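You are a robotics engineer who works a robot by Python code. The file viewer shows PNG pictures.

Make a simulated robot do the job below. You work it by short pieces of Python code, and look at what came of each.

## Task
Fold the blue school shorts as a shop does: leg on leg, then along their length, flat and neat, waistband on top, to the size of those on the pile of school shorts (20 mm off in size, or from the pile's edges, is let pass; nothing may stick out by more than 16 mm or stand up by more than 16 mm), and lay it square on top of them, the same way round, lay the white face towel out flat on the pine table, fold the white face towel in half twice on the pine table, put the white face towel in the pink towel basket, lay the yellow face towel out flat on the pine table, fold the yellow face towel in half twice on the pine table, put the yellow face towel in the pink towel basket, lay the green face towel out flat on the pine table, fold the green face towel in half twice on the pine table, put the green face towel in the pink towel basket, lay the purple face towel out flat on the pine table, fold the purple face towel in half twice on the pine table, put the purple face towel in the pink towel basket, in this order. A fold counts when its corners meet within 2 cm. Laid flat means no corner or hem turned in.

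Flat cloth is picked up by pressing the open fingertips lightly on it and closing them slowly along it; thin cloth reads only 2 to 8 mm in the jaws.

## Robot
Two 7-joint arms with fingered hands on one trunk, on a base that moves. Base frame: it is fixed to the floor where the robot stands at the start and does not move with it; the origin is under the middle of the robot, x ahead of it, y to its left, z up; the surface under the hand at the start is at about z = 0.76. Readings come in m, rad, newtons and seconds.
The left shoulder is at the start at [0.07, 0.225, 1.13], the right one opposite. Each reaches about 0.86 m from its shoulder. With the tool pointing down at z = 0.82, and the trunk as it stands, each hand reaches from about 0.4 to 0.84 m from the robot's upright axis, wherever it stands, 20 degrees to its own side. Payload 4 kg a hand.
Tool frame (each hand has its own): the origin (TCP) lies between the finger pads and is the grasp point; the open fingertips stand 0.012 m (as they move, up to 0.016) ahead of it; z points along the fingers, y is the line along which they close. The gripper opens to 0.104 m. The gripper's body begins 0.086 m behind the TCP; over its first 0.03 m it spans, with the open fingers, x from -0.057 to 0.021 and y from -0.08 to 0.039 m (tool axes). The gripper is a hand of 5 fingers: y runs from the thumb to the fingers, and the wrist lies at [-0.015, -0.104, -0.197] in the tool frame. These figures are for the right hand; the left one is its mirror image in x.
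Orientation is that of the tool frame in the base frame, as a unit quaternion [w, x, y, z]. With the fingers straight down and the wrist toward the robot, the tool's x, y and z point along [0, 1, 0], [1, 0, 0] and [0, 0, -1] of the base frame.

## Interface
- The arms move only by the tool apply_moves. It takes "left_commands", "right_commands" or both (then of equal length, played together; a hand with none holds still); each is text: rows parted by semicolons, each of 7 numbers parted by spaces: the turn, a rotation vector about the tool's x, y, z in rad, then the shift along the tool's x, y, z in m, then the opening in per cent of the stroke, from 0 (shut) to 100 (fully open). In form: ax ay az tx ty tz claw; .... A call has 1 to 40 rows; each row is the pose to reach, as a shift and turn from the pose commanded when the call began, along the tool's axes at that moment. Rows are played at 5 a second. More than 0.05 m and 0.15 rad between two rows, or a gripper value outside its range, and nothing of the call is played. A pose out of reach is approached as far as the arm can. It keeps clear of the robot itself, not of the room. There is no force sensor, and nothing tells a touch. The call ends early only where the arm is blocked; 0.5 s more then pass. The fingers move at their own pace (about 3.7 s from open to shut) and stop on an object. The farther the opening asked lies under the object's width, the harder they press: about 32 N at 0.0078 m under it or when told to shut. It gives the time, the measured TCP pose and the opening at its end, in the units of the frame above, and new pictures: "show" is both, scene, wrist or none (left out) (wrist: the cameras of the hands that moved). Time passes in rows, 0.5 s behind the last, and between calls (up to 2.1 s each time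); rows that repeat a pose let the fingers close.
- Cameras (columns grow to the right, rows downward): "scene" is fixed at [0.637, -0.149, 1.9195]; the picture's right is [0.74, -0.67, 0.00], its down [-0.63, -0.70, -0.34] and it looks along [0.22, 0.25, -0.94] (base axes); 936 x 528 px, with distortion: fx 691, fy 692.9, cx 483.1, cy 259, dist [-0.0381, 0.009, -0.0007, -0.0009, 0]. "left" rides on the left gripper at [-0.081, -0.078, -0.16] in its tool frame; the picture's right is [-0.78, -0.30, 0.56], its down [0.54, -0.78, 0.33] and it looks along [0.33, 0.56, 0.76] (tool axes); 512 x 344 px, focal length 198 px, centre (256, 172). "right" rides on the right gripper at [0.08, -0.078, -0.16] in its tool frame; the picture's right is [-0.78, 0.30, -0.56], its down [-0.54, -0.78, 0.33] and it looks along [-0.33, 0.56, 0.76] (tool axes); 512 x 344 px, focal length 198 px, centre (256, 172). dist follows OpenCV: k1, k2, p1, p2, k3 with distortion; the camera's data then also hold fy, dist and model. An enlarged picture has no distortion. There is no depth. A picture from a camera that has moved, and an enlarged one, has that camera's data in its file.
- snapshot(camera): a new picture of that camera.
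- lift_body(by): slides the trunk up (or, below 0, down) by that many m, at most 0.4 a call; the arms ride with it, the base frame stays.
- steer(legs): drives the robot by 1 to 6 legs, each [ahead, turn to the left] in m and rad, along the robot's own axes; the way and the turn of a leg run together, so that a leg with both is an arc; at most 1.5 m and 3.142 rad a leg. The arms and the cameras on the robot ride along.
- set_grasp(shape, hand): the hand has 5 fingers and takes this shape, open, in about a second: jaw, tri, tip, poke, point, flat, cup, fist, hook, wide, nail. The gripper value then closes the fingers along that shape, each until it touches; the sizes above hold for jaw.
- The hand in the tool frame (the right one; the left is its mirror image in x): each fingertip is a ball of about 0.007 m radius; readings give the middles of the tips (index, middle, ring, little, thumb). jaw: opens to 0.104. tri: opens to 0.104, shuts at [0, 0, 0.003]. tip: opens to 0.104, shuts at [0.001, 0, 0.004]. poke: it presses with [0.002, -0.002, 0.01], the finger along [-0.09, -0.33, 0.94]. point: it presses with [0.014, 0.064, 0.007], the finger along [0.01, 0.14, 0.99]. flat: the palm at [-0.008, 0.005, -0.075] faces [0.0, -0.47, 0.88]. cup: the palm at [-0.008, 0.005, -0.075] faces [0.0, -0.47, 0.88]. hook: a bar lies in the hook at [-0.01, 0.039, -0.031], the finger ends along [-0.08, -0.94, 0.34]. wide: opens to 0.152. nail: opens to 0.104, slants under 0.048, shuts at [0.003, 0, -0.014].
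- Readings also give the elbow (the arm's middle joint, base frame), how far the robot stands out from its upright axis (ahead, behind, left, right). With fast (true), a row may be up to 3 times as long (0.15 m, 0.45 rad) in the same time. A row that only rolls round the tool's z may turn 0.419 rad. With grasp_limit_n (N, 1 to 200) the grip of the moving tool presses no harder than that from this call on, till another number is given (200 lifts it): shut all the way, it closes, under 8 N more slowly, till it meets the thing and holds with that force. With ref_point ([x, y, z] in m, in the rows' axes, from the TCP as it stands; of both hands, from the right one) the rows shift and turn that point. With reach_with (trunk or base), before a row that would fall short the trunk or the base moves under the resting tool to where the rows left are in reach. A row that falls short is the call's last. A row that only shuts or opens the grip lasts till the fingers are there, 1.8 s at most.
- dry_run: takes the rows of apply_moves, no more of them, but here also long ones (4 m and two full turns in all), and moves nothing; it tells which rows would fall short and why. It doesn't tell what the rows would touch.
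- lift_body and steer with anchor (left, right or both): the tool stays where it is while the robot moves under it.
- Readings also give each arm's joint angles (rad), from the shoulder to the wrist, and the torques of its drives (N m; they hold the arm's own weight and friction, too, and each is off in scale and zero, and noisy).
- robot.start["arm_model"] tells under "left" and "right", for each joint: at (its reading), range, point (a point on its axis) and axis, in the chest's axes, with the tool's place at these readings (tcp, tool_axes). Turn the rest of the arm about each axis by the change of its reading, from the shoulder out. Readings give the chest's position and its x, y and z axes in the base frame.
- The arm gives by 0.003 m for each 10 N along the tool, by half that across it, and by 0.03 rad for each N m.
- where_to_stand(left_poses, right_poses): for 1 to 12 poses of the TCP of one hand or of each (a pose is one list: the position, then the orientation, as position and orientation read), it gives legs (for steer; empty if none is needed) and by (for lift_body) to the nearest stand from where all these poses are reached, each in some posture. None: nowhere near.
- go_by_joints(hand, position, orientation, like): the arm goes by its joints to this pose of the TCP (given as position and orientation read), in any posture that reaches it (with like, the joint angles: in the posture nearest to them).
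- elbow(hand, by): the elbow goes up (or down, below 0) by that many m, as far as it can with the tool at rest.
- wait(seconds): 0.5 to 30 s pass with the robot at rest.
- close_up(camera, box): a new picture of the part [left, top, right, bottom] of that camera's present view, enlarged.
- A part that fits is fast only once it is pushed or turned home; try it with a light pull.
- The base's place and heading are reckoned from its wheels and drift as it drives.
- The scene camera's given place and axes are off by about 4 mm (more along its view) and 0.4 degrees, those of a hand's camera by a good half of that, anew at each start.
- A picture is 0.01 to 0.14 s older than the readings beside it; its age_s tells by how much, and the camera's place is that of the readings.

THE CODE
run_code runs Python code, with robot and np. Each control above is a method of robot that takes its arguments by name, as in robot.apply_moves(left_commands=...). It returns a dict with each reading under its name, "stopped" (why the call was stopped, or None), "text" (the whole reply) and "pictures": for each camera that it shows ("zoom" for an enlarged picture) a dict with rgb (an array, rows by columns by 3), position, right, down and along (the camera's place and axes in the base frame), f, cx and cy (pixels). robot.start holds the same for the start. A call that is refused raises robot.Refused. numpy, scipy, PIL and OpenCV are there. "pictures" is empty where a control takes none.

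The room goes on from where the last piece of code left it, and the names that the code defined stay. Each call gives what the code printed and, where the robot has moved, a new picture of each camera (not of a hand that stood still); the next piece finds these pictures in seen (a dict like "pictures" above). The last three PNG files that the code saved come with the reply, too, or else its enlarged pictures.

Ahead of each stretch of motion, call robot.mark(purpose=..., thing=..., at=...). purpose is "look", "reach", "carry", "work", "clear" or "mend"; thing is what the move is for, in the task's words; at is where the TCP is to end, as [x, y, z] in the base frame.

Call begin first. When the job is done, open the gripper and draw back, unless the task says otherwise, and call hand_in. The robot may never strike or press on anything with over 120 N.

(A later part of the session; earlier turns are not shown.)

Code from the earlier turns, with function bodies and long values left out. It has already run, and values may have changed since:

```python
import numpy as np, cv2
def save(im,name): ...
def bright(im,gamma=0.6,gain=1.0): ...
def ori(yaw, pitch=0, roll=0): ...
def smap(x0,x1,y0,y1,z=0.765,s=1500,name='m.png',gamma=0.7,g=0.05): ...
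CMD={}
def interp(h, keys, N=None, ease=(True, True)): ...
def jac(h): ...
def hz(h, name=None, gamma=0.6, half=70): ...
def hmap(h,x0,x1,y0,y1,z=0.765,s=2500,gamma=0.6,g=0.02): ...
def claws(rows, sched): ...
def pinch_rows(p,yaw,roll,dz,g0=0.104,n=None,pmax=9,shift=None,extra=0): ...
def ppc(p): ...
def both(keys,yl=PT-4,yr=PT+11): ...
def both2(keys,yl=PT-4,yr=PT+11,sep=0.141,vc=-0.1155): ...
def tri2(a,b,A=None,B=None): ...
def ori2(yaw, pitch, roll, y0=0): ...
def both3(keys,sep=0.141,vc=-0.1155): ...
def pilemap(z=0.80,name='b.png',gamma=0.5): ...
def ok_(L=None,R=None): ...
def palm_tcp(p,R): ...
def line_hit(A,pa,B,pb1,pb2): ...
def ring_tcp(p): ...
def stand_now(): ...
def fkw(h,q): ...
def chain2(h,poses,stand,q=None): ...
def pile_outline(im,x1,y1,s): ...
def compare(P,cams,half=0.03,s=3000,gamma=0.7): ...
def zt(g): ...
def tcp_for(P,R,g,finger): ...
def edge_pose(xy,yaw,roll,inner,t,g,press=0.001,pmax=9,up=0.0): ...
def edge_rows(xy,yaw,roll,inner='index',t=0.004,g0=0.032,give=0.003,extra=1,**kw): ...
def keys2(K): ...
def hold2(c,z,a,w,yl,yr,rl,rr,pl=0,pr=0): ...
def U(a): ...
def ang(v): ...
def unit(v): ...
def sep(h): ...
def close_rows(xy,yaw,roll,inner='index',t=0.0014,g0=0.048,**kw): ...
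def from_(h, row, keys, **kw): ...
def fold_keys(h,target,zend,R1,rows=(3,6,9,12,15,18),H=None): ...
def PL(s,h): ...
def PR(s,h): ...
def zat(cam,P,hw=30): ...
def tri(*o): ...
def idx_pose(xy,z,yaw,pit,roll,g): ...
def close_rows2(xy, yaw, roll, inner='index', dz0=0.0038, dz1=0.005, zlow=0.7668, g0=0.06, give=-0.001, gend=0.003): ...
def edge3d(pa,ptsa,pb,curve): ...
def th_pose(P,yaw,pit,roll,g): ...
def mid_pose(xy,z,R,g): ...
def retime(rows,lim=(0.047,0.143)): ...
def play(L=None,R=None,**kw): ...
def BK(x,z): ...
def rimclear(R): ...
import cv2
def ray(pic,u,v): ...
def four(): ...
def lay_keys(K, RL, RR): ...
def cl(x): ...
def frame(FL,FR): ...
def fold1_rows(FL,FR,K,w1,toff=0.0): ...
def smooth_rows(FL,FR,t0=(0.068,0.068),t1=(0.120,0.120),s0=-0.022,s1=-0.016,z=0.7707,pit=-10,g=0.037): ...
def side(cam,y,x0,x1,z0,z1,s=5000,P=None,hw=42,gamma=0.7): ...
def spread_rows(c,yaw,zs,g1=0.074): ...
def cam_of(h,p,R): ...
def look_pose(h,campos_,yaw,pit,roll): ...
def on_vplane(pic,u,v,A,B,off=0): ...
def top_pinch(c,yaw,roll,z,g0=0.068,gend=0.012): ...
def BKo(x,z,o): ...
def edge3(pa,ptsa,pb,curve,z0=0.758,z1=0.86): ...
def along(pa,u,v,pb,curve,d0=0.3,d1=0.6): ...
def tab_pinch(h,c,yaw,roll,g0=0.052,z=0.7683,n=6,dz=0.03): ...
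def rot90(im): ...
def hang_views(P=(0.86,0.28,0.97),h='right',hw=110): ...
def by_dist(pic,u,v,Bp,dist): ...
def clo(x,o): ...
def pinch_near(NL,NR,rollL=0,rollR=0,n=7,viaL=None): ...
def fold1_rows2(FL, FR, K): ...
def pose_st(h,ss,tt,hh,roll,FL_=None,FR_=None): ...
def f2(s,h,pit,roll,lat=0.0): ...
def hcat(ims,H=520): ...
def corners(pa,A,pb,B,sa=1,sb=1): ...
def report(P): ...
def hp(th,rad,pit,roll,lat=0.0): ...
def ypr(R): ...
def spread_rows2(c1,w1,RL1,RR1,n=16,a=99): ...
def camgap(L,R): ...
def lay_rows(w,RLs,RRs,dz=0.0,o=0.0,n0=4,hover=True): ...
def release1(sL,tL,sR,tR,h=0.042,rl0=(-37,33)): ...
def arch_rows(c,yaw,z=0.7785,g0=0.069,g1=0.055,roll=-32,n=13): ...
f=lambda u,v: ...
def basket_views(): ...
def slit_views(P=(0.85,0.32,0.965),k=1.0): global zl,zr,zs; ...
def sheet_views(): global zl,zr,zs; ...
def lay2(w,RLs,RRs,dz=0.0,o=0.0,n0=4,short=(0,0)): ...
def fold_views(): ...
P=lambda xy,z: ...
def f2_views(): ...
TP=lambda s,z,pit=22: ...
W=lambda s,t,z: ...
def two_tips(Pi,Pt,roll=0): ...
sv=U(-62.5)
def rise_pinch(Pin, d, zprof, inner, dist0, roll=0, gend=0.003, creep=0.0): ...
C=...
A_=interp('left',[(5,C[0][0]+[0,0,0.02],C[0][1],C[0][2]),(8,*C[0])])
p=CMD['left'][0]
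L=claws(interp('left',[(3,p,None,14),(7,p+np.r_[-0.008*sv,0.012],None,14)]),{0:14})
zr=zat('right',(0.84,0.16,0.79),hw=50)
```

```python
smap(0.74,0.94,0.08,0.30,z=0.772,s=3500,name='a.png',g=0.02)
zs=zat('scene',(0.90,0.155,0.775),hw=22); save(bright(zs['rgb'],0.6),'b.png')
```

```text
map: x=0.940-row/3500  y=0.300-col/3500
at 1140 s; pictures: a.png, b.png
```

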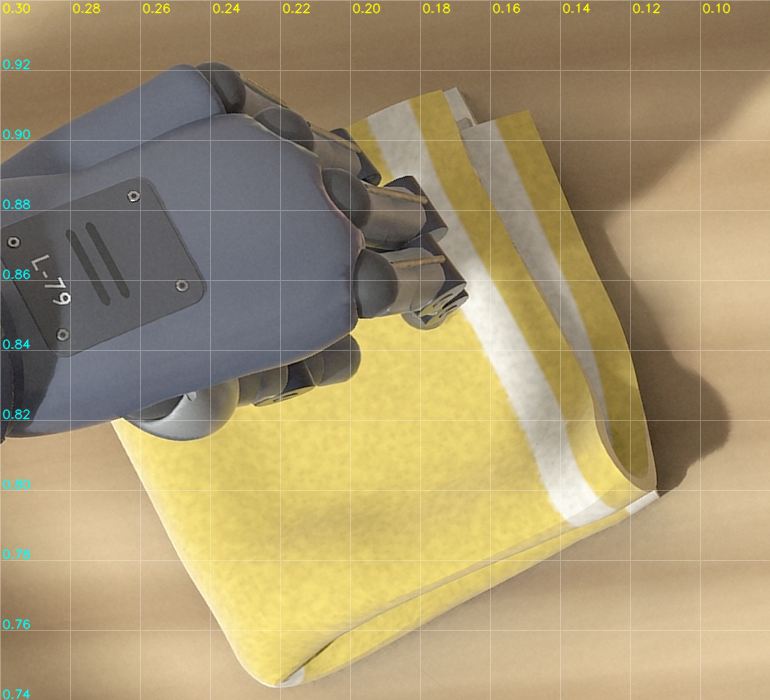

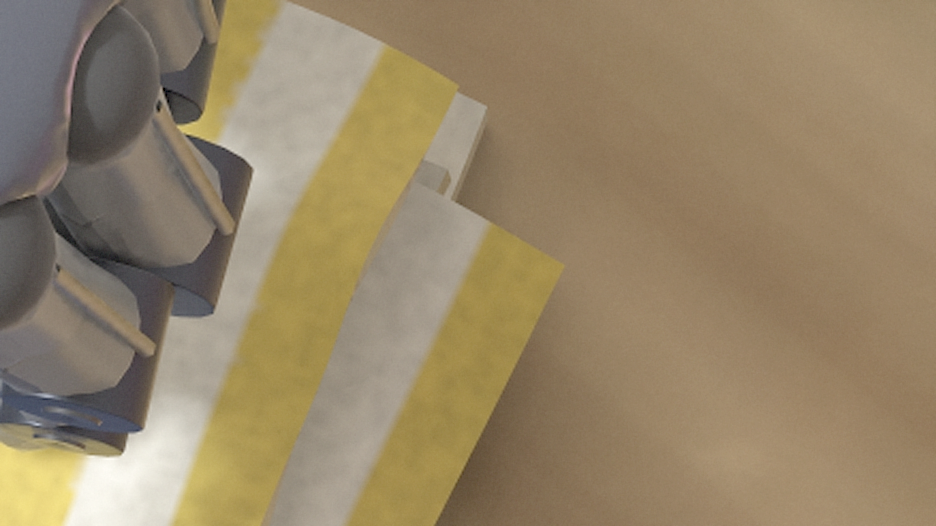

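```python
Rm=ori(-62.5,-14,3); g0=0.030; Pt=W(-17,-74,0.7812)
lift=[0,0,0.0,0.003,0.009,0.014,0.018,0.022]
C=[(tcp_for(Pt+[0,0,lift[i]],Rm,max(0.003,g0-0.029*(0.2*i+0.05)) if i else g0,'thumb'),Rm,g0/0.104*100 if i==0 else 0) for i in range(8)]
A_=claws(interp('left',[(4,C[0][0]+[0,0,0.018],Rm,C[0][2]),(7,*C[0])]),{0:C[0][2]})
L=A_+C[1:]+from_('left',C[-1],[(2,C[-1][0]+np.r_[-0.004*sv,0.010],None,0)])
print(ok_(L=L))
play(L=L,grasp_limit_n=12)
print(sep('left'))
zr=zat('right',(0.84,0.16,0.79),hw=50); save(cv2.resize(bright(zr['rgb'],0.6),None,fx=2,fy=2,interpolation=cv2.INTER_CUBIC),'a.png')
save(hz('left',half=80),'b.png')
```

```text
ok
t 1143.6 stopped: None chest z 1.1304 
   left [0.8461 0.1465 0.8144] err [-0.4 -0.4 -0.6] rot 0.002 gap 0.0000 q [ 1.67  0.15 -2.07  1.28  1.87 -0.74 -0.23]
0.01160172400981854
at 1144 s; pictures: scene, left, a.png, b.png
```

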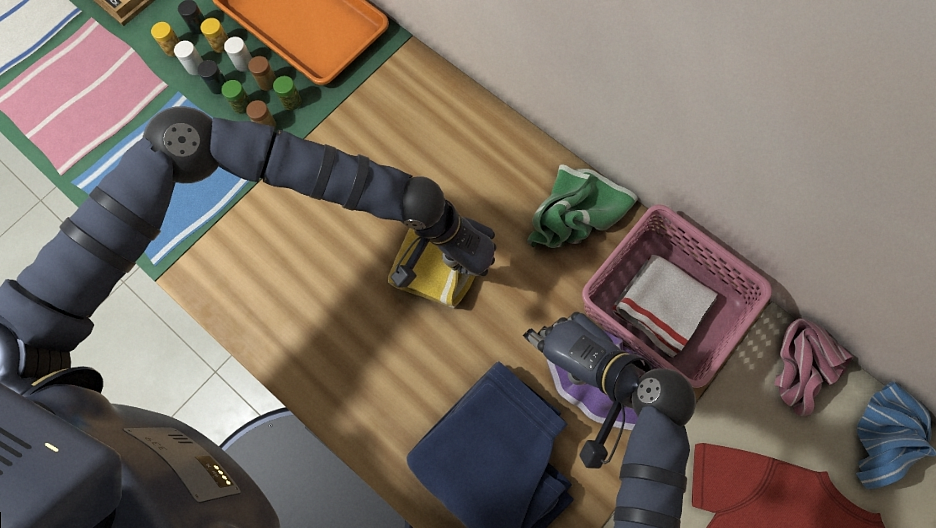

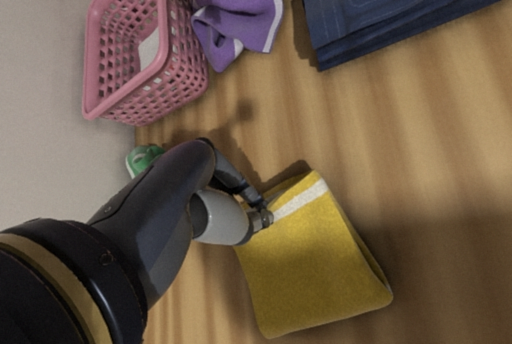

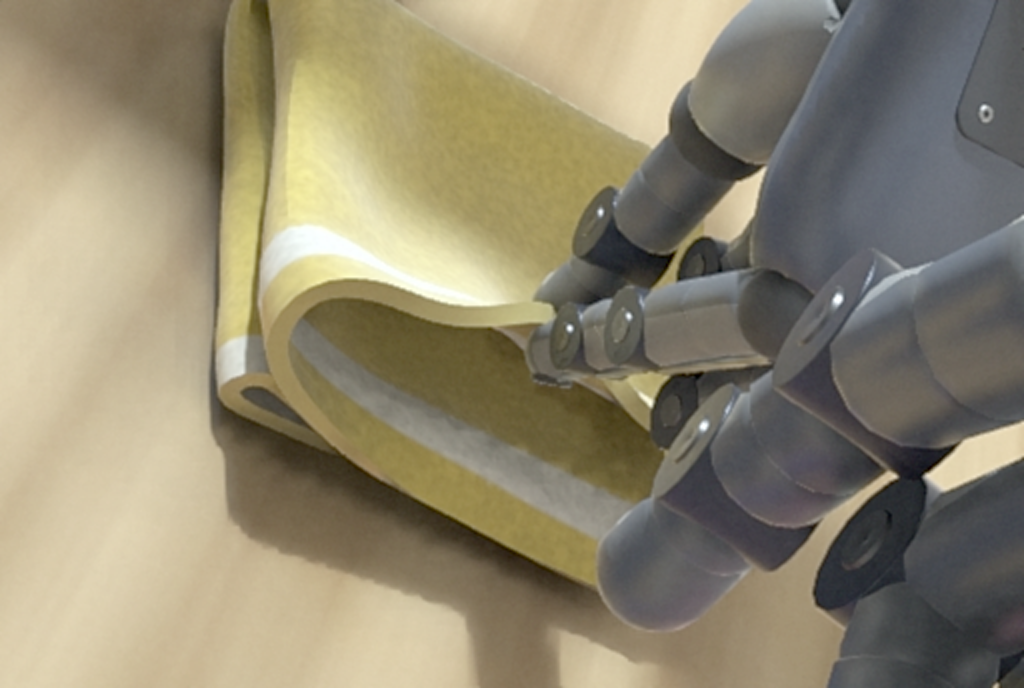

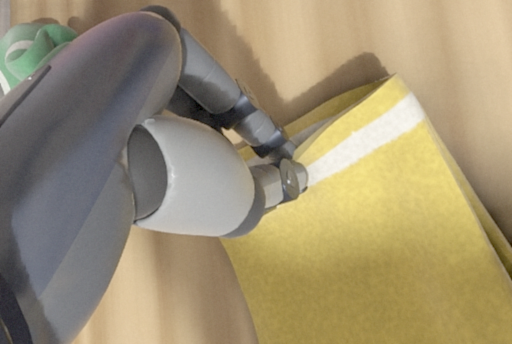

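```python
g0=0.031; Pt=W(-19,-72,0.7810); pits=[-13.8,-15.5,-14,-7,1,7,8,8]
C=[(tcp_for(Pt,ori(-62.5,pits[i],3),max(0.003,g0-0.029*(0.2*i+0.05)) if i else g0,'thumb'),ori(-62.5,pits[i],3),g0/0.104*100 if i==0 else 0) for i in range(8)]
A_=claws(interp('left',[(6,C[0][0]+np.r_[0.002*sv,0.030],C[0][1],C[0][2]),(11,*C[0])]),{0:C[0][2]})
L=A_+C[1:]+from_('left',C[-1],[(4,C[-1][0]+np.r_[-0.006*sv,0.028],None,0)])
print(ok_(L=L))
play(L=L,grasp_limit_n=12)
print(sep('left'))
zr=zat('right',(0.84,0.16,0.79),hw=50); save(cv2.resize(bright(zr['rgb'],0.6),None,fx=2,fy=2,interpolation=cv2.INTER_CUBIC),'a.png')
save(hz('left',half=80),'b.png')
```

```text
ok
t 1148.5 stopped: None chest z 1.1341 
   left [0.8452 0.1524 0.8149] err [-0.4 -0.1  0.2] rot 0.005 gap 0.0000 q [ 1.55  0.4  -1.98  1.48  1.81 -0.38 -0.36]
0.014688771221582832
at 1149 s; pictures: scene, left, a.png, b.png
```

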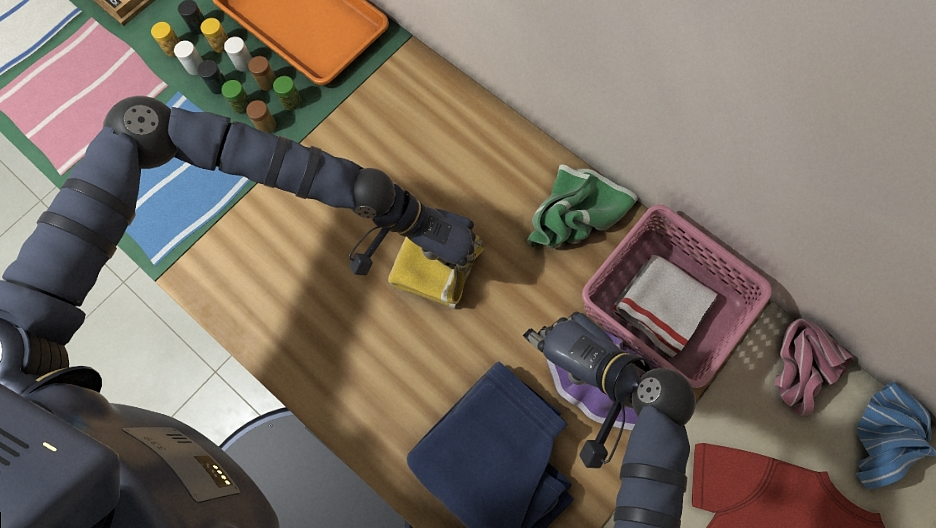

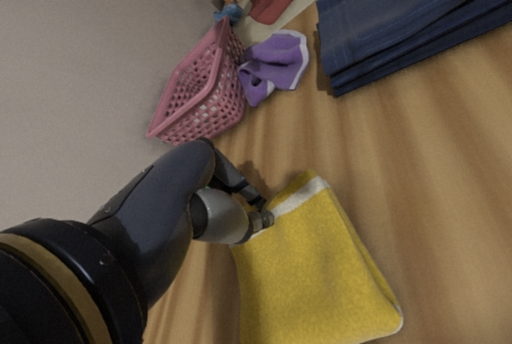

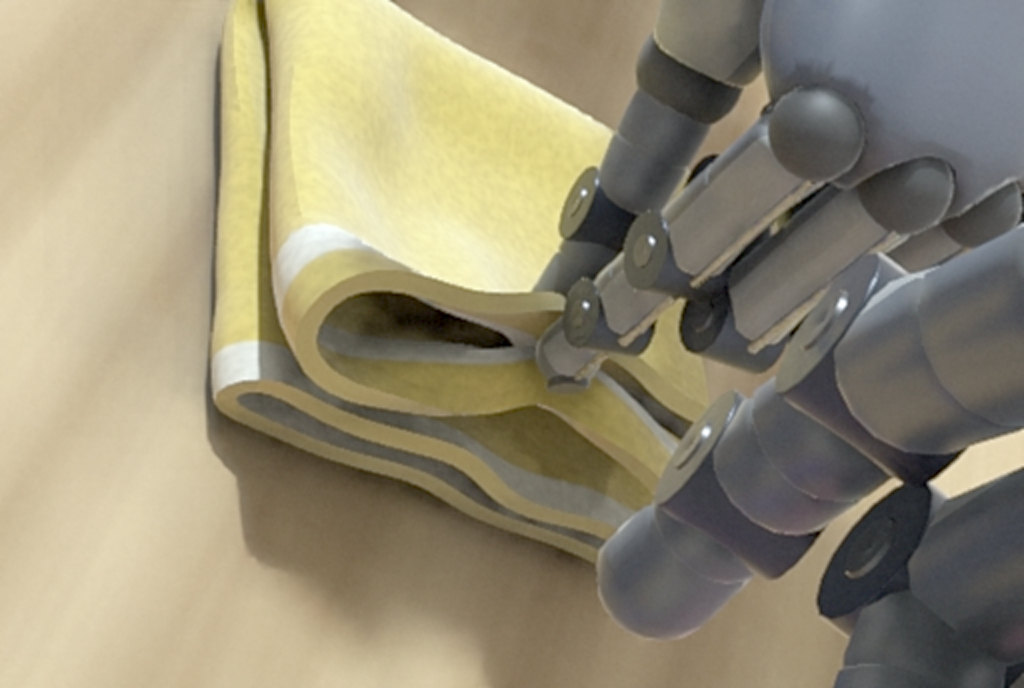

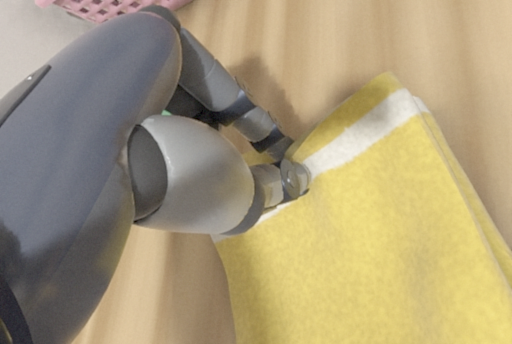

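```python
robot.mark(purpose='mend',thing='yellow face towel',at=W(-280,-50,0.795).round(3).tolist())
L=interp('left',[(4,W(-62,-71,0.848),ori(-62.5,12,3),0),(8,W(-130,-70,0.864),ori(-63,18,3),0),(12,W(-192,-68,0.840),ori(-65,26,3),0),(16,W(-238,-62,0.806),ori(-68,32,3),0),(21,W(-278,-42,0.796),ori(-74,34,3),0)])
R=interp('right',[(10,None,None,66),(21,(0.86,0.05,0.90),ori(75,5,-5),50)])
print(ok_(L=L,R=R),camgap(L,R))
play(L=L,R=R,grasp_limit_n=12)
print(sep('left'))
smap(0.62,0.96,0.08,0.48,z=0.768,s=2200,name='a.png',g=0.02)
save(hcat([hz('left',half=110),hz('right',half=130)]),'b.png')
```

```text
ok (np.float64(0.416), np.float64(0.575))
t 1153.4 stopped: None chest z 1.1333 
   left [0.7508 0.3995 0.7954] err [-0.6  0.3 -0.6] rot 0.007 gap 0.0000 q [ 0.77  0.99 -1.08  1.32  2.57 -1.08 -1.8 ]
   right [0.8592 0.0503 0.9   ] err [-0.8  0.3  0. ] rot 0.007 gap 0.0521 q [ 1.7   0.83 -1.89  1.71  1.87 -0.62 -0.48]
0.015332644912082196
map: x=0.960-row/2200  y=0.480-col/2200
Traceback (most recent call last):
  File "code455", line 8, in <module>
    save(hcat([hz('left',half=110),hz('right',half=130)]),'b.png')
                                   ~~^^^^^^^^^^^^^^^^^^
  File "code16", line 10, in hz
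    z=zoom(h,[c[0]-half*1.488,c[1]-half,c[0]+half*1.488,c[1]+half]); return bright(z['rgb'],gamma)
  File "code3", line 3, in zoom
    r=robot.close_up(camera=cam,box=[int(b) for b in box]); return r['pictures']['zoom']
Refused: 345 is not a number from 0 to 344
at 1154 s; pictures: scene, right, left, a.png
```

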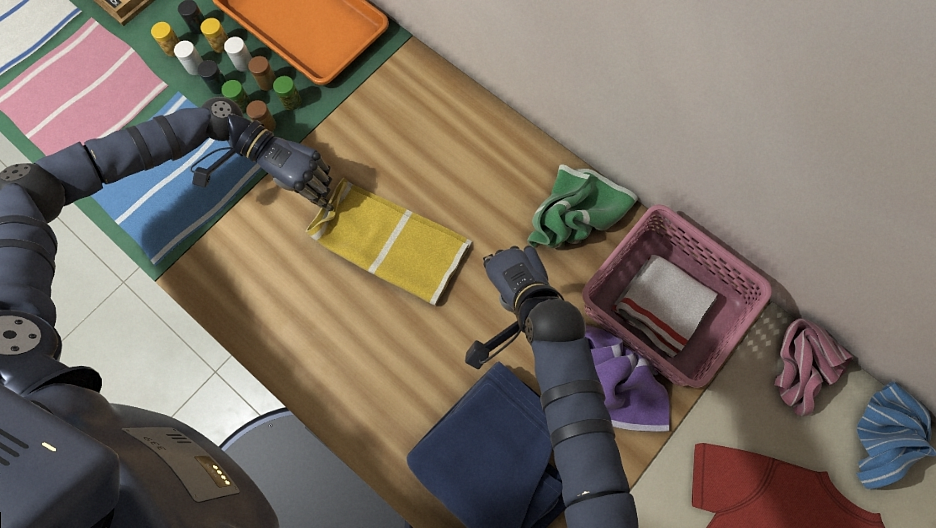

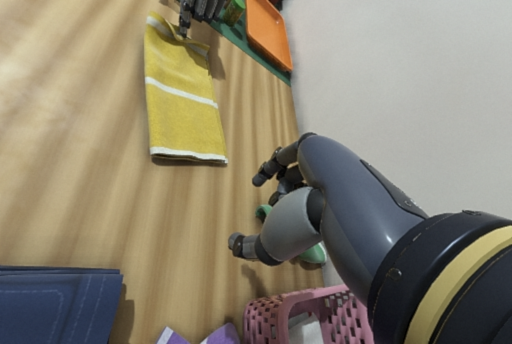

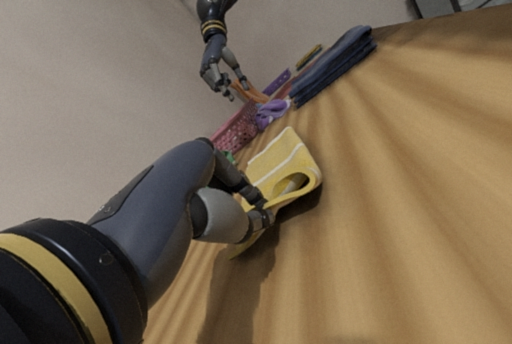

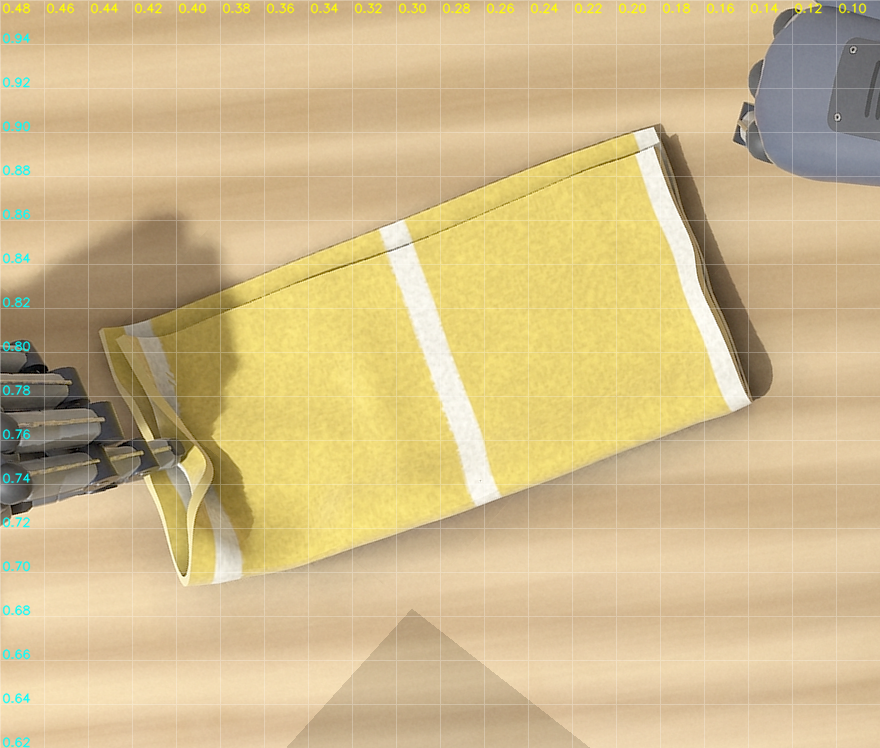

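```python
robot.mark(purpose='mend',thing='yellow face towel',at=[0.84,0.29,0.775])
p=CMD['left'][0]
L=claws(interp('left',[(5,p+np.r_[0.004*U(110),0.001],ori(-73,28,3),40),(9,p+np.r_[0.026*U(110),0.010],ori(-72,20,3),46),(14,(0.725,0.445,0.85),ori(-70,8,3),58)]),{0:46,9:58})
R=interp('right',[(3,None,None,50),(14,(0.835,0.275,0.825),ori(22,0,4),30)])
print(ok_(L=L,R=R),camgap(L,R))
play(L=L,R=R,grasp_limit_n=12)
def strip_views():
    smap(0.66,0.94,0.12,0.46,z=0.768,s=2500,name='a.png',g=0.02)
    save(hcat([hmap('left',0.66,0.86,0.28,0.46,z=0.768,s=3000),hmap('right',0.70,0.90,0.20,0.38,z=0.768,s=3000)]),'b.png')
    save(hcat([hz('left',half=110),hz('right',half=110)]),'c.png')
strip_views()
```

```text
ok (np.float64(0.237), np.float64(0.237))
t 1156.9 stopped: None chest z 1.1355 
   left [0.7241 0.445  0.8493] err [-0.9  0.  -0.7] rot 0.006 gap 0.0593 q [ 1.05  1.2  -1.22  1.67  2.07 -1.   -1.19]
   right [0.8339 0.2754 0.8246] err [-1.1  0.4 -0.4] rot 0.001 gap 0.0306 q [ 1.55  0.1  -1.9   1.45  0.92 -0.99  1.46]
map: x=0.940-row/2500  y=0.460-col/2500
at 1157 s; pictures: scene, right, left, a.png, b.png, c.png
```

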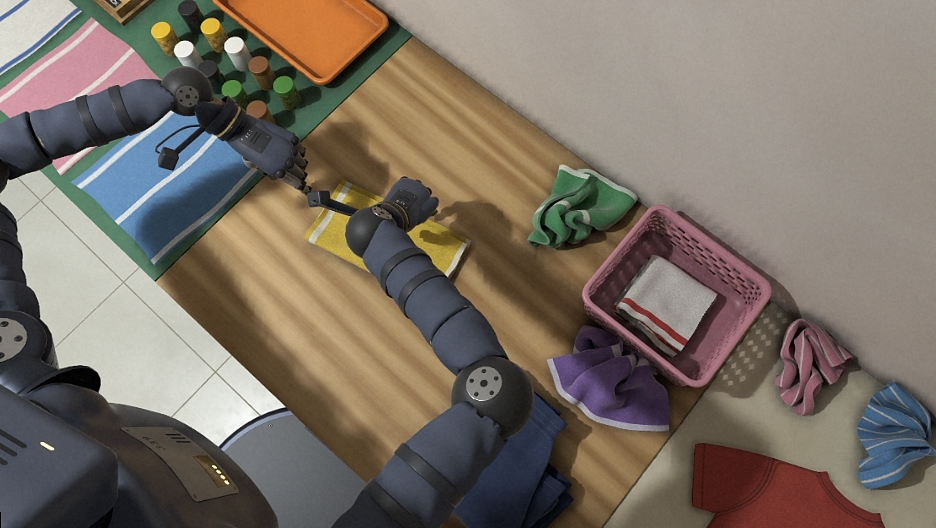

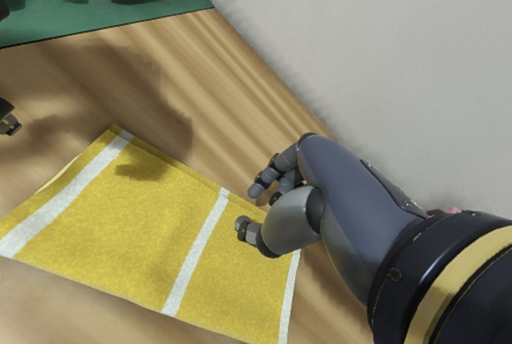

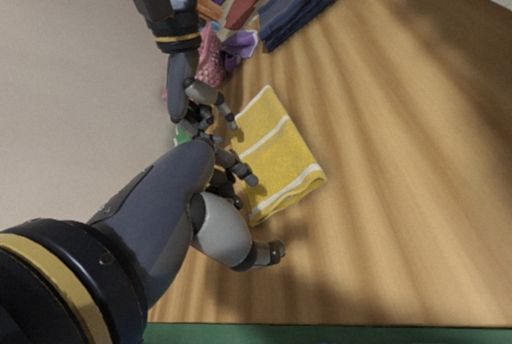

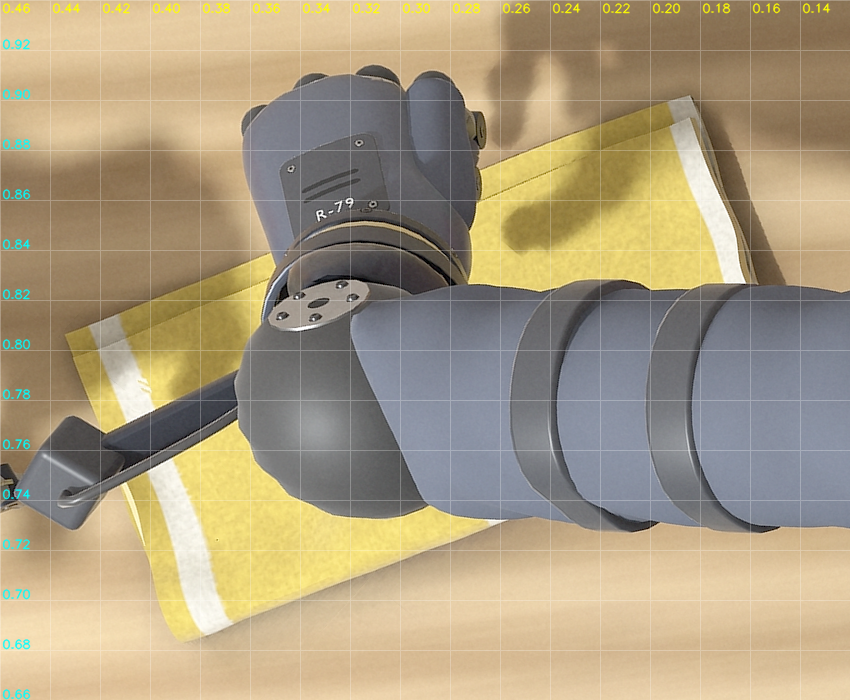

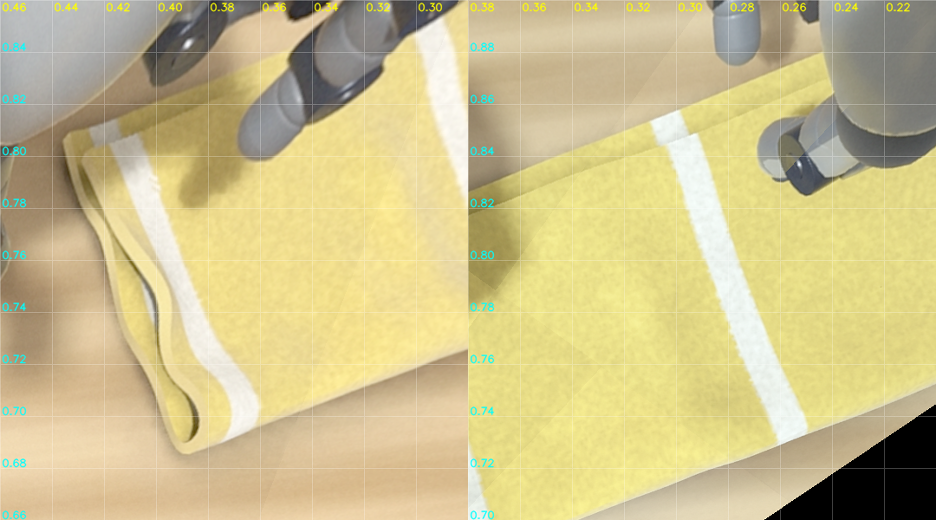

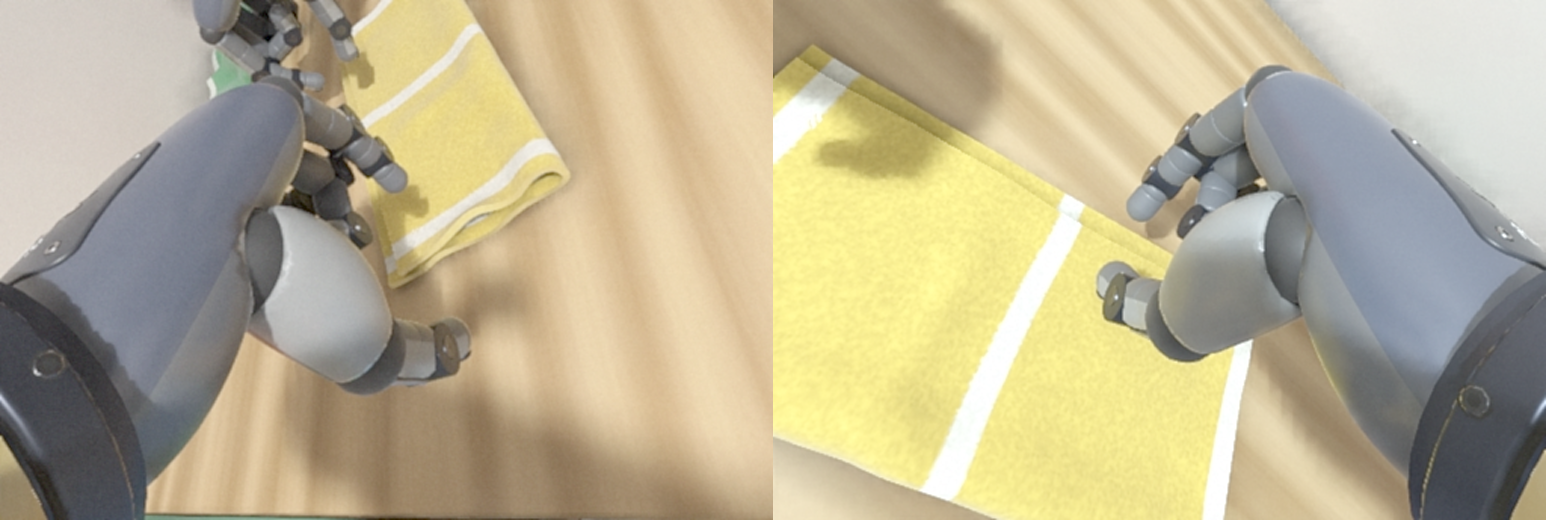

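```python
tv=U(20.5); sv=U(-69.5); Ee=np.array([0.847,0.297])
g0=0.029; Pt=np.r_[Ee-0.025*tv,0.7722]; C=[]
for i in range(7):
    g=max(0.003,g0-0.029*(0.2*i+0.05)) if i else g0; s=g+0.017
    dz=np.interp(s,[0.020,0.026,0.032,0.046],[0.0042,0.0030,0.0019,0.0019]); Rm=ori(20.5,np.degrees(np.arcsin(dz/s)),4)
    C.append((tcp_for(Pt+[0,0,0.0008*(i>=5)],Rm,g,'thumb'),Rm,g0/0.104*100 if i==0 else 0))
A_=claws(interp('right',[(3,C[0][0]+[0,0,0.016],C[0][1],30),(6,*C[0])]),{0:30})
R=A_+C[1:]+from_('right',C[-1],[(3,C[-1][0]+[0,0,0.016],None,0)])
print(ok_(R=R),camgap([tuple(CMD['left'])]*len(R),R))
play(R=R,grasp_limit_n=12)
print(sep('right'))
zl=zat('left',(0.83,0.29,0.775),hw=45); save(cv2.resize(bright(zl['rgb'],0.6),None,fx=2,fy=2,interpolation=cv2.INTER_CUBIC),'a.png')
save(cv2.resize(hz('right',half=60),None,fx=2,fy=2,interpolation=cv2.INTER_CUBIC),'b.png')
```

```text
ok (np.float64(0.22), np.float64(0.22))
t 1160.4 stopped: None chest z 1.1326 
   right [0.8307 0.2912 0.7953] err [-1.3  0.3 -0.1] rot 0.004 gap 0.0000 q [ 1.45  0.06 -1.95  1.5   0.52 -1.05  1.76]
0.014343291114664028
at 1160 s; pictures: scene, right, a.png, b.png
```

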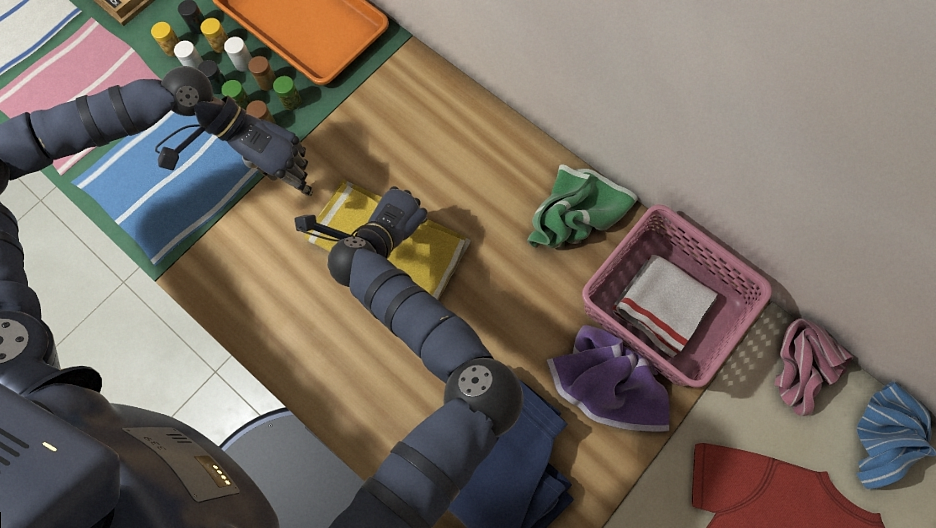

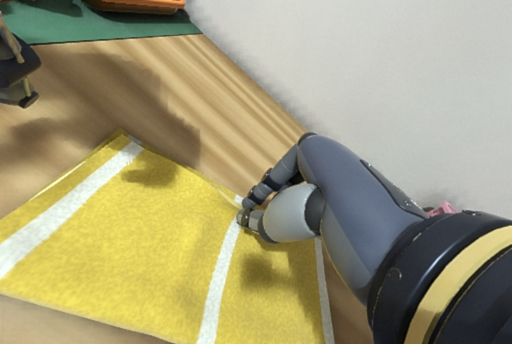

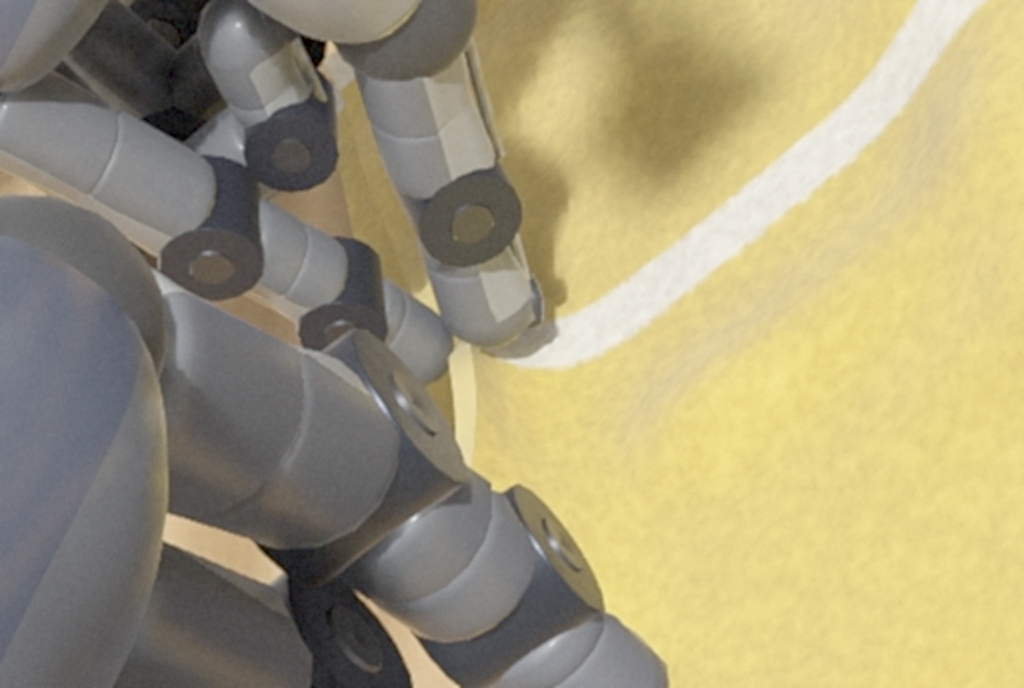

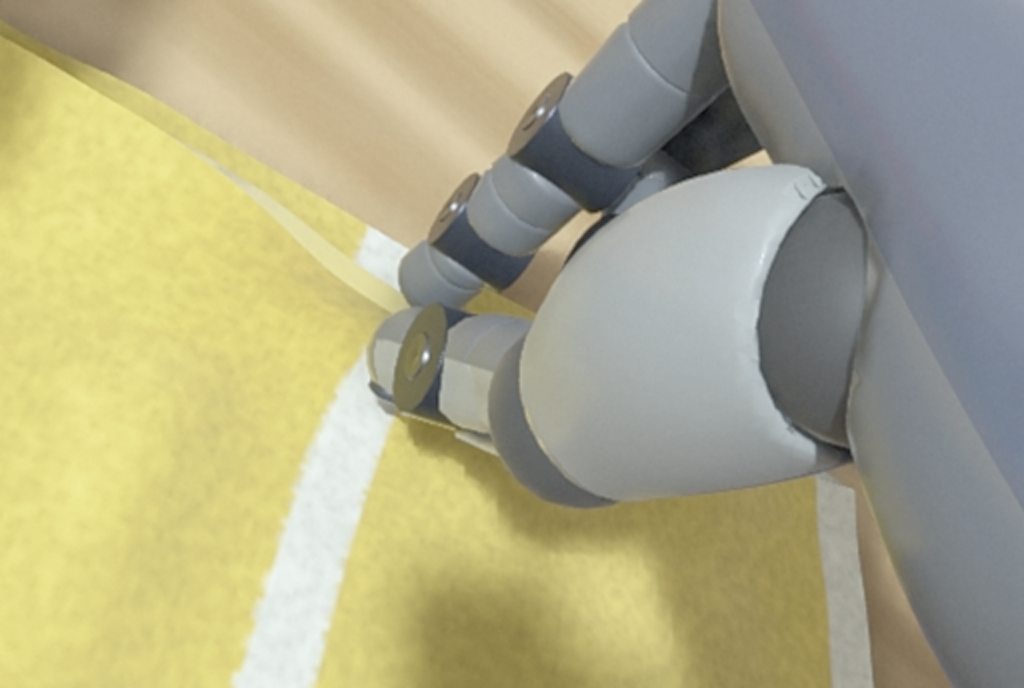

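```python
R=interp('right',[(7,CMD['right'][0]+np.r_[0.024*tv+0.008*sv,-0.006],ori(18,-6,4),0)])
play(R=R,grasp_limit_n=12)
print(sep('right'))
def strip_views():
    smap(0.66,0.94,0.12,0.46,z=0.768,s=2500,name='a.png',g=0.02)
    save(hcat([hmap('left',0.66,0.86,0.28,0.46,z=0.768,s=3000),hmap('right',0.68,0.88,0.20,0.45,z=0.768,s=3000)]),'b.png')
    save(hcat([hz('left',half=110),hz('right',half=110)]),'c.png')
strip_views()
```

```text
t 1162.2 stopped: None chest z 1.1339 
   right [0.8557 0.2927 0.7887] err [-1.6  0.9 -0.7] rot 0.004 gap 0.0000 q [ 1.47 -0.02 -1.89  1.15  1.08 -0.96  1.3 ]
0.014343291114664028
map: x=0.940-row/2500  y=0.460-col/2500
at 1162 s; pictures: scene, right, a.png, b.png, c.png
```

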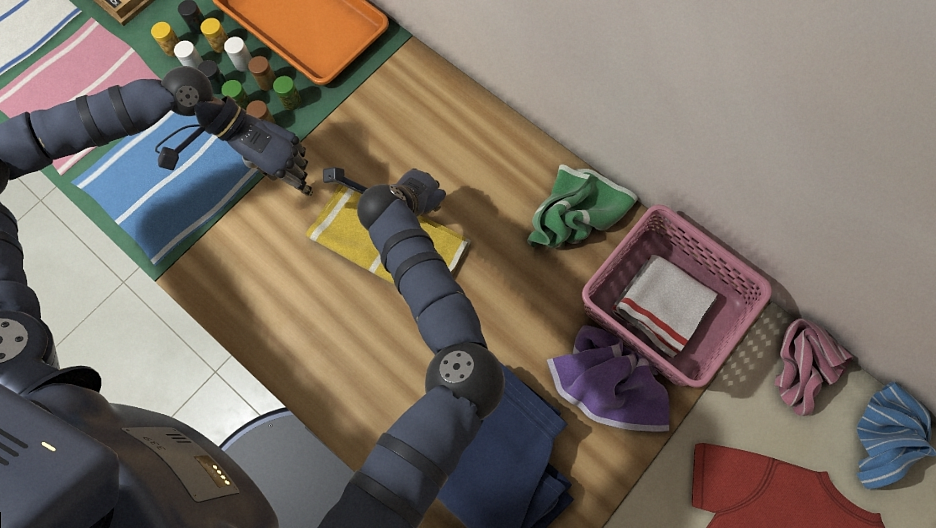

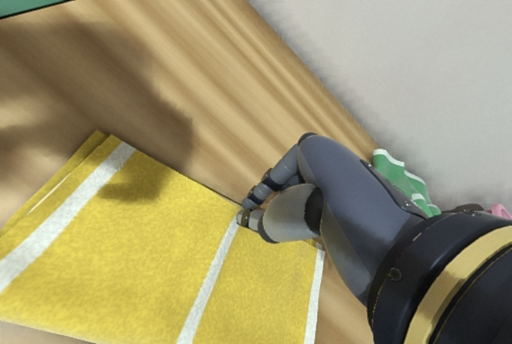

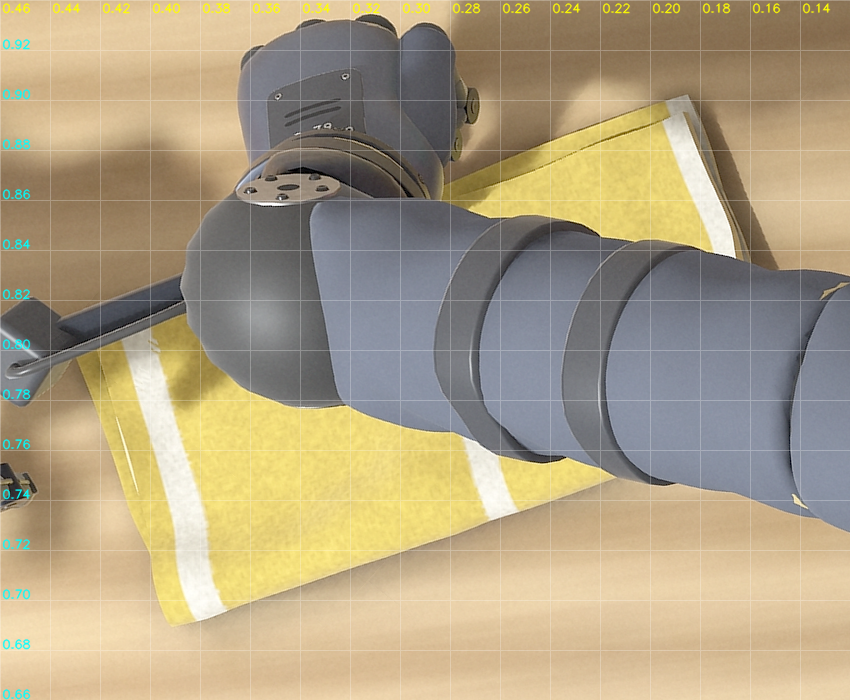

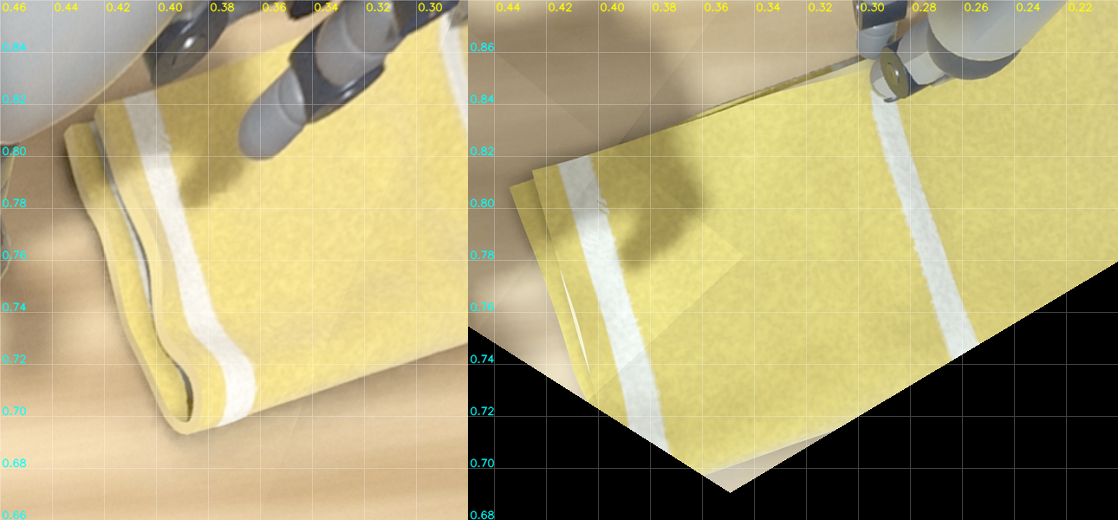

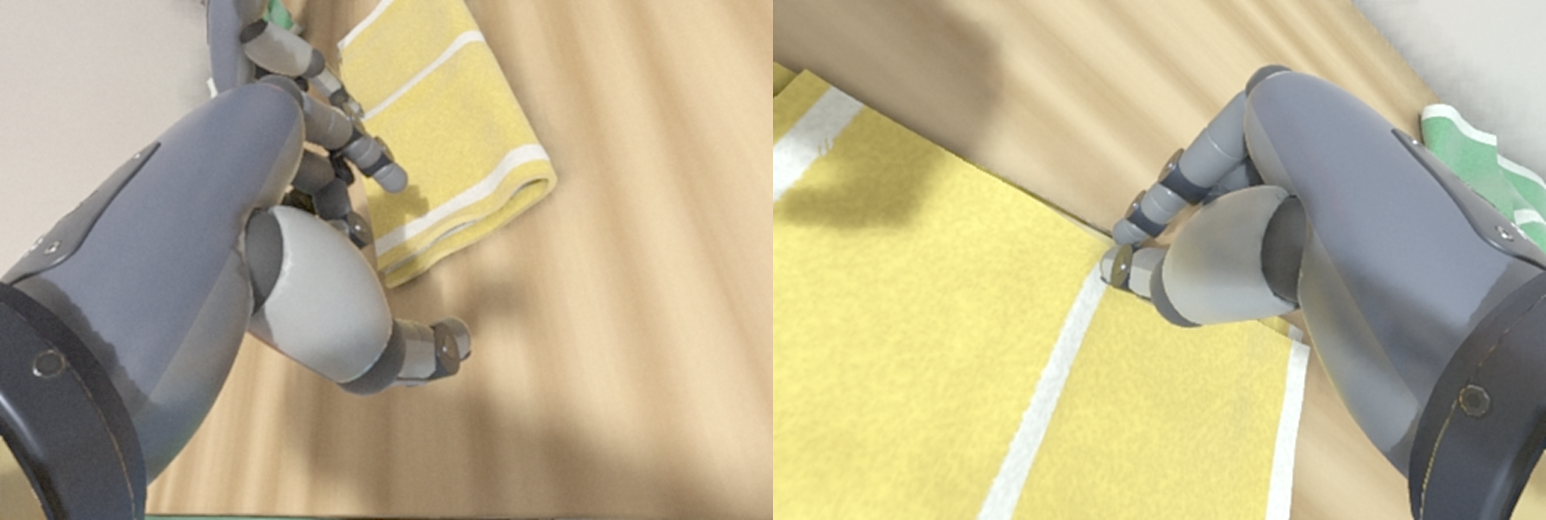

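```python
p=CMD['right'][0]+np.r_[0.007*tv-0.001*sv,-0.003]
R=claws(interp('right',[(3,p,ori(18,-8,4),0),(4,p,None,0),(9,p+np.r_[0.006*tv,0.003],ori(20,-8,4),30),(13,p+np.r_[0.010*tv+0.01*sv,0.03],ori(32,-4,3),40),(22,(0.86,0.12,0.88),ori(80,5,-3),55)]),{0:0,4:40,14:55})
print(ok_(R=R),camgap([tuple(CMD['left'])]*len(R),R))
play(R=R,grasp_limit_n=12)
def strip_views():
    smap(0.66,0.94,0.12,0.46,z=0.768,s=2500,name='a.png',g=0.02)
    save(hcat([hmap('left',0.66,0.86,0.28,0.46,z=0.768,s=3000),hmap('right',0.73,0.93,0.11,0.29,z=0.768,s=3000)]),'b.png')
    save(hcat([hz('left',half=110),hz('right',half=110)]),'c.png')
strip_views()
```

```text
ok (np.float64(0.244), np.float64(0.488))
t 1167.0 stopped: None chest z 1.1337 
   right [0.8593 0.1202 0.8801] err [-0.7  0.2  0.1] rot 0.003 gap 0.0559 q [ 1.39  0.65 -1.5   1.57  1.67 -0.83 -0.45]
map: x=0.940-row/2500  y=0.460-col/2500
at 1167 s; pictures: scene, right, a.png, b.png, c.png
```

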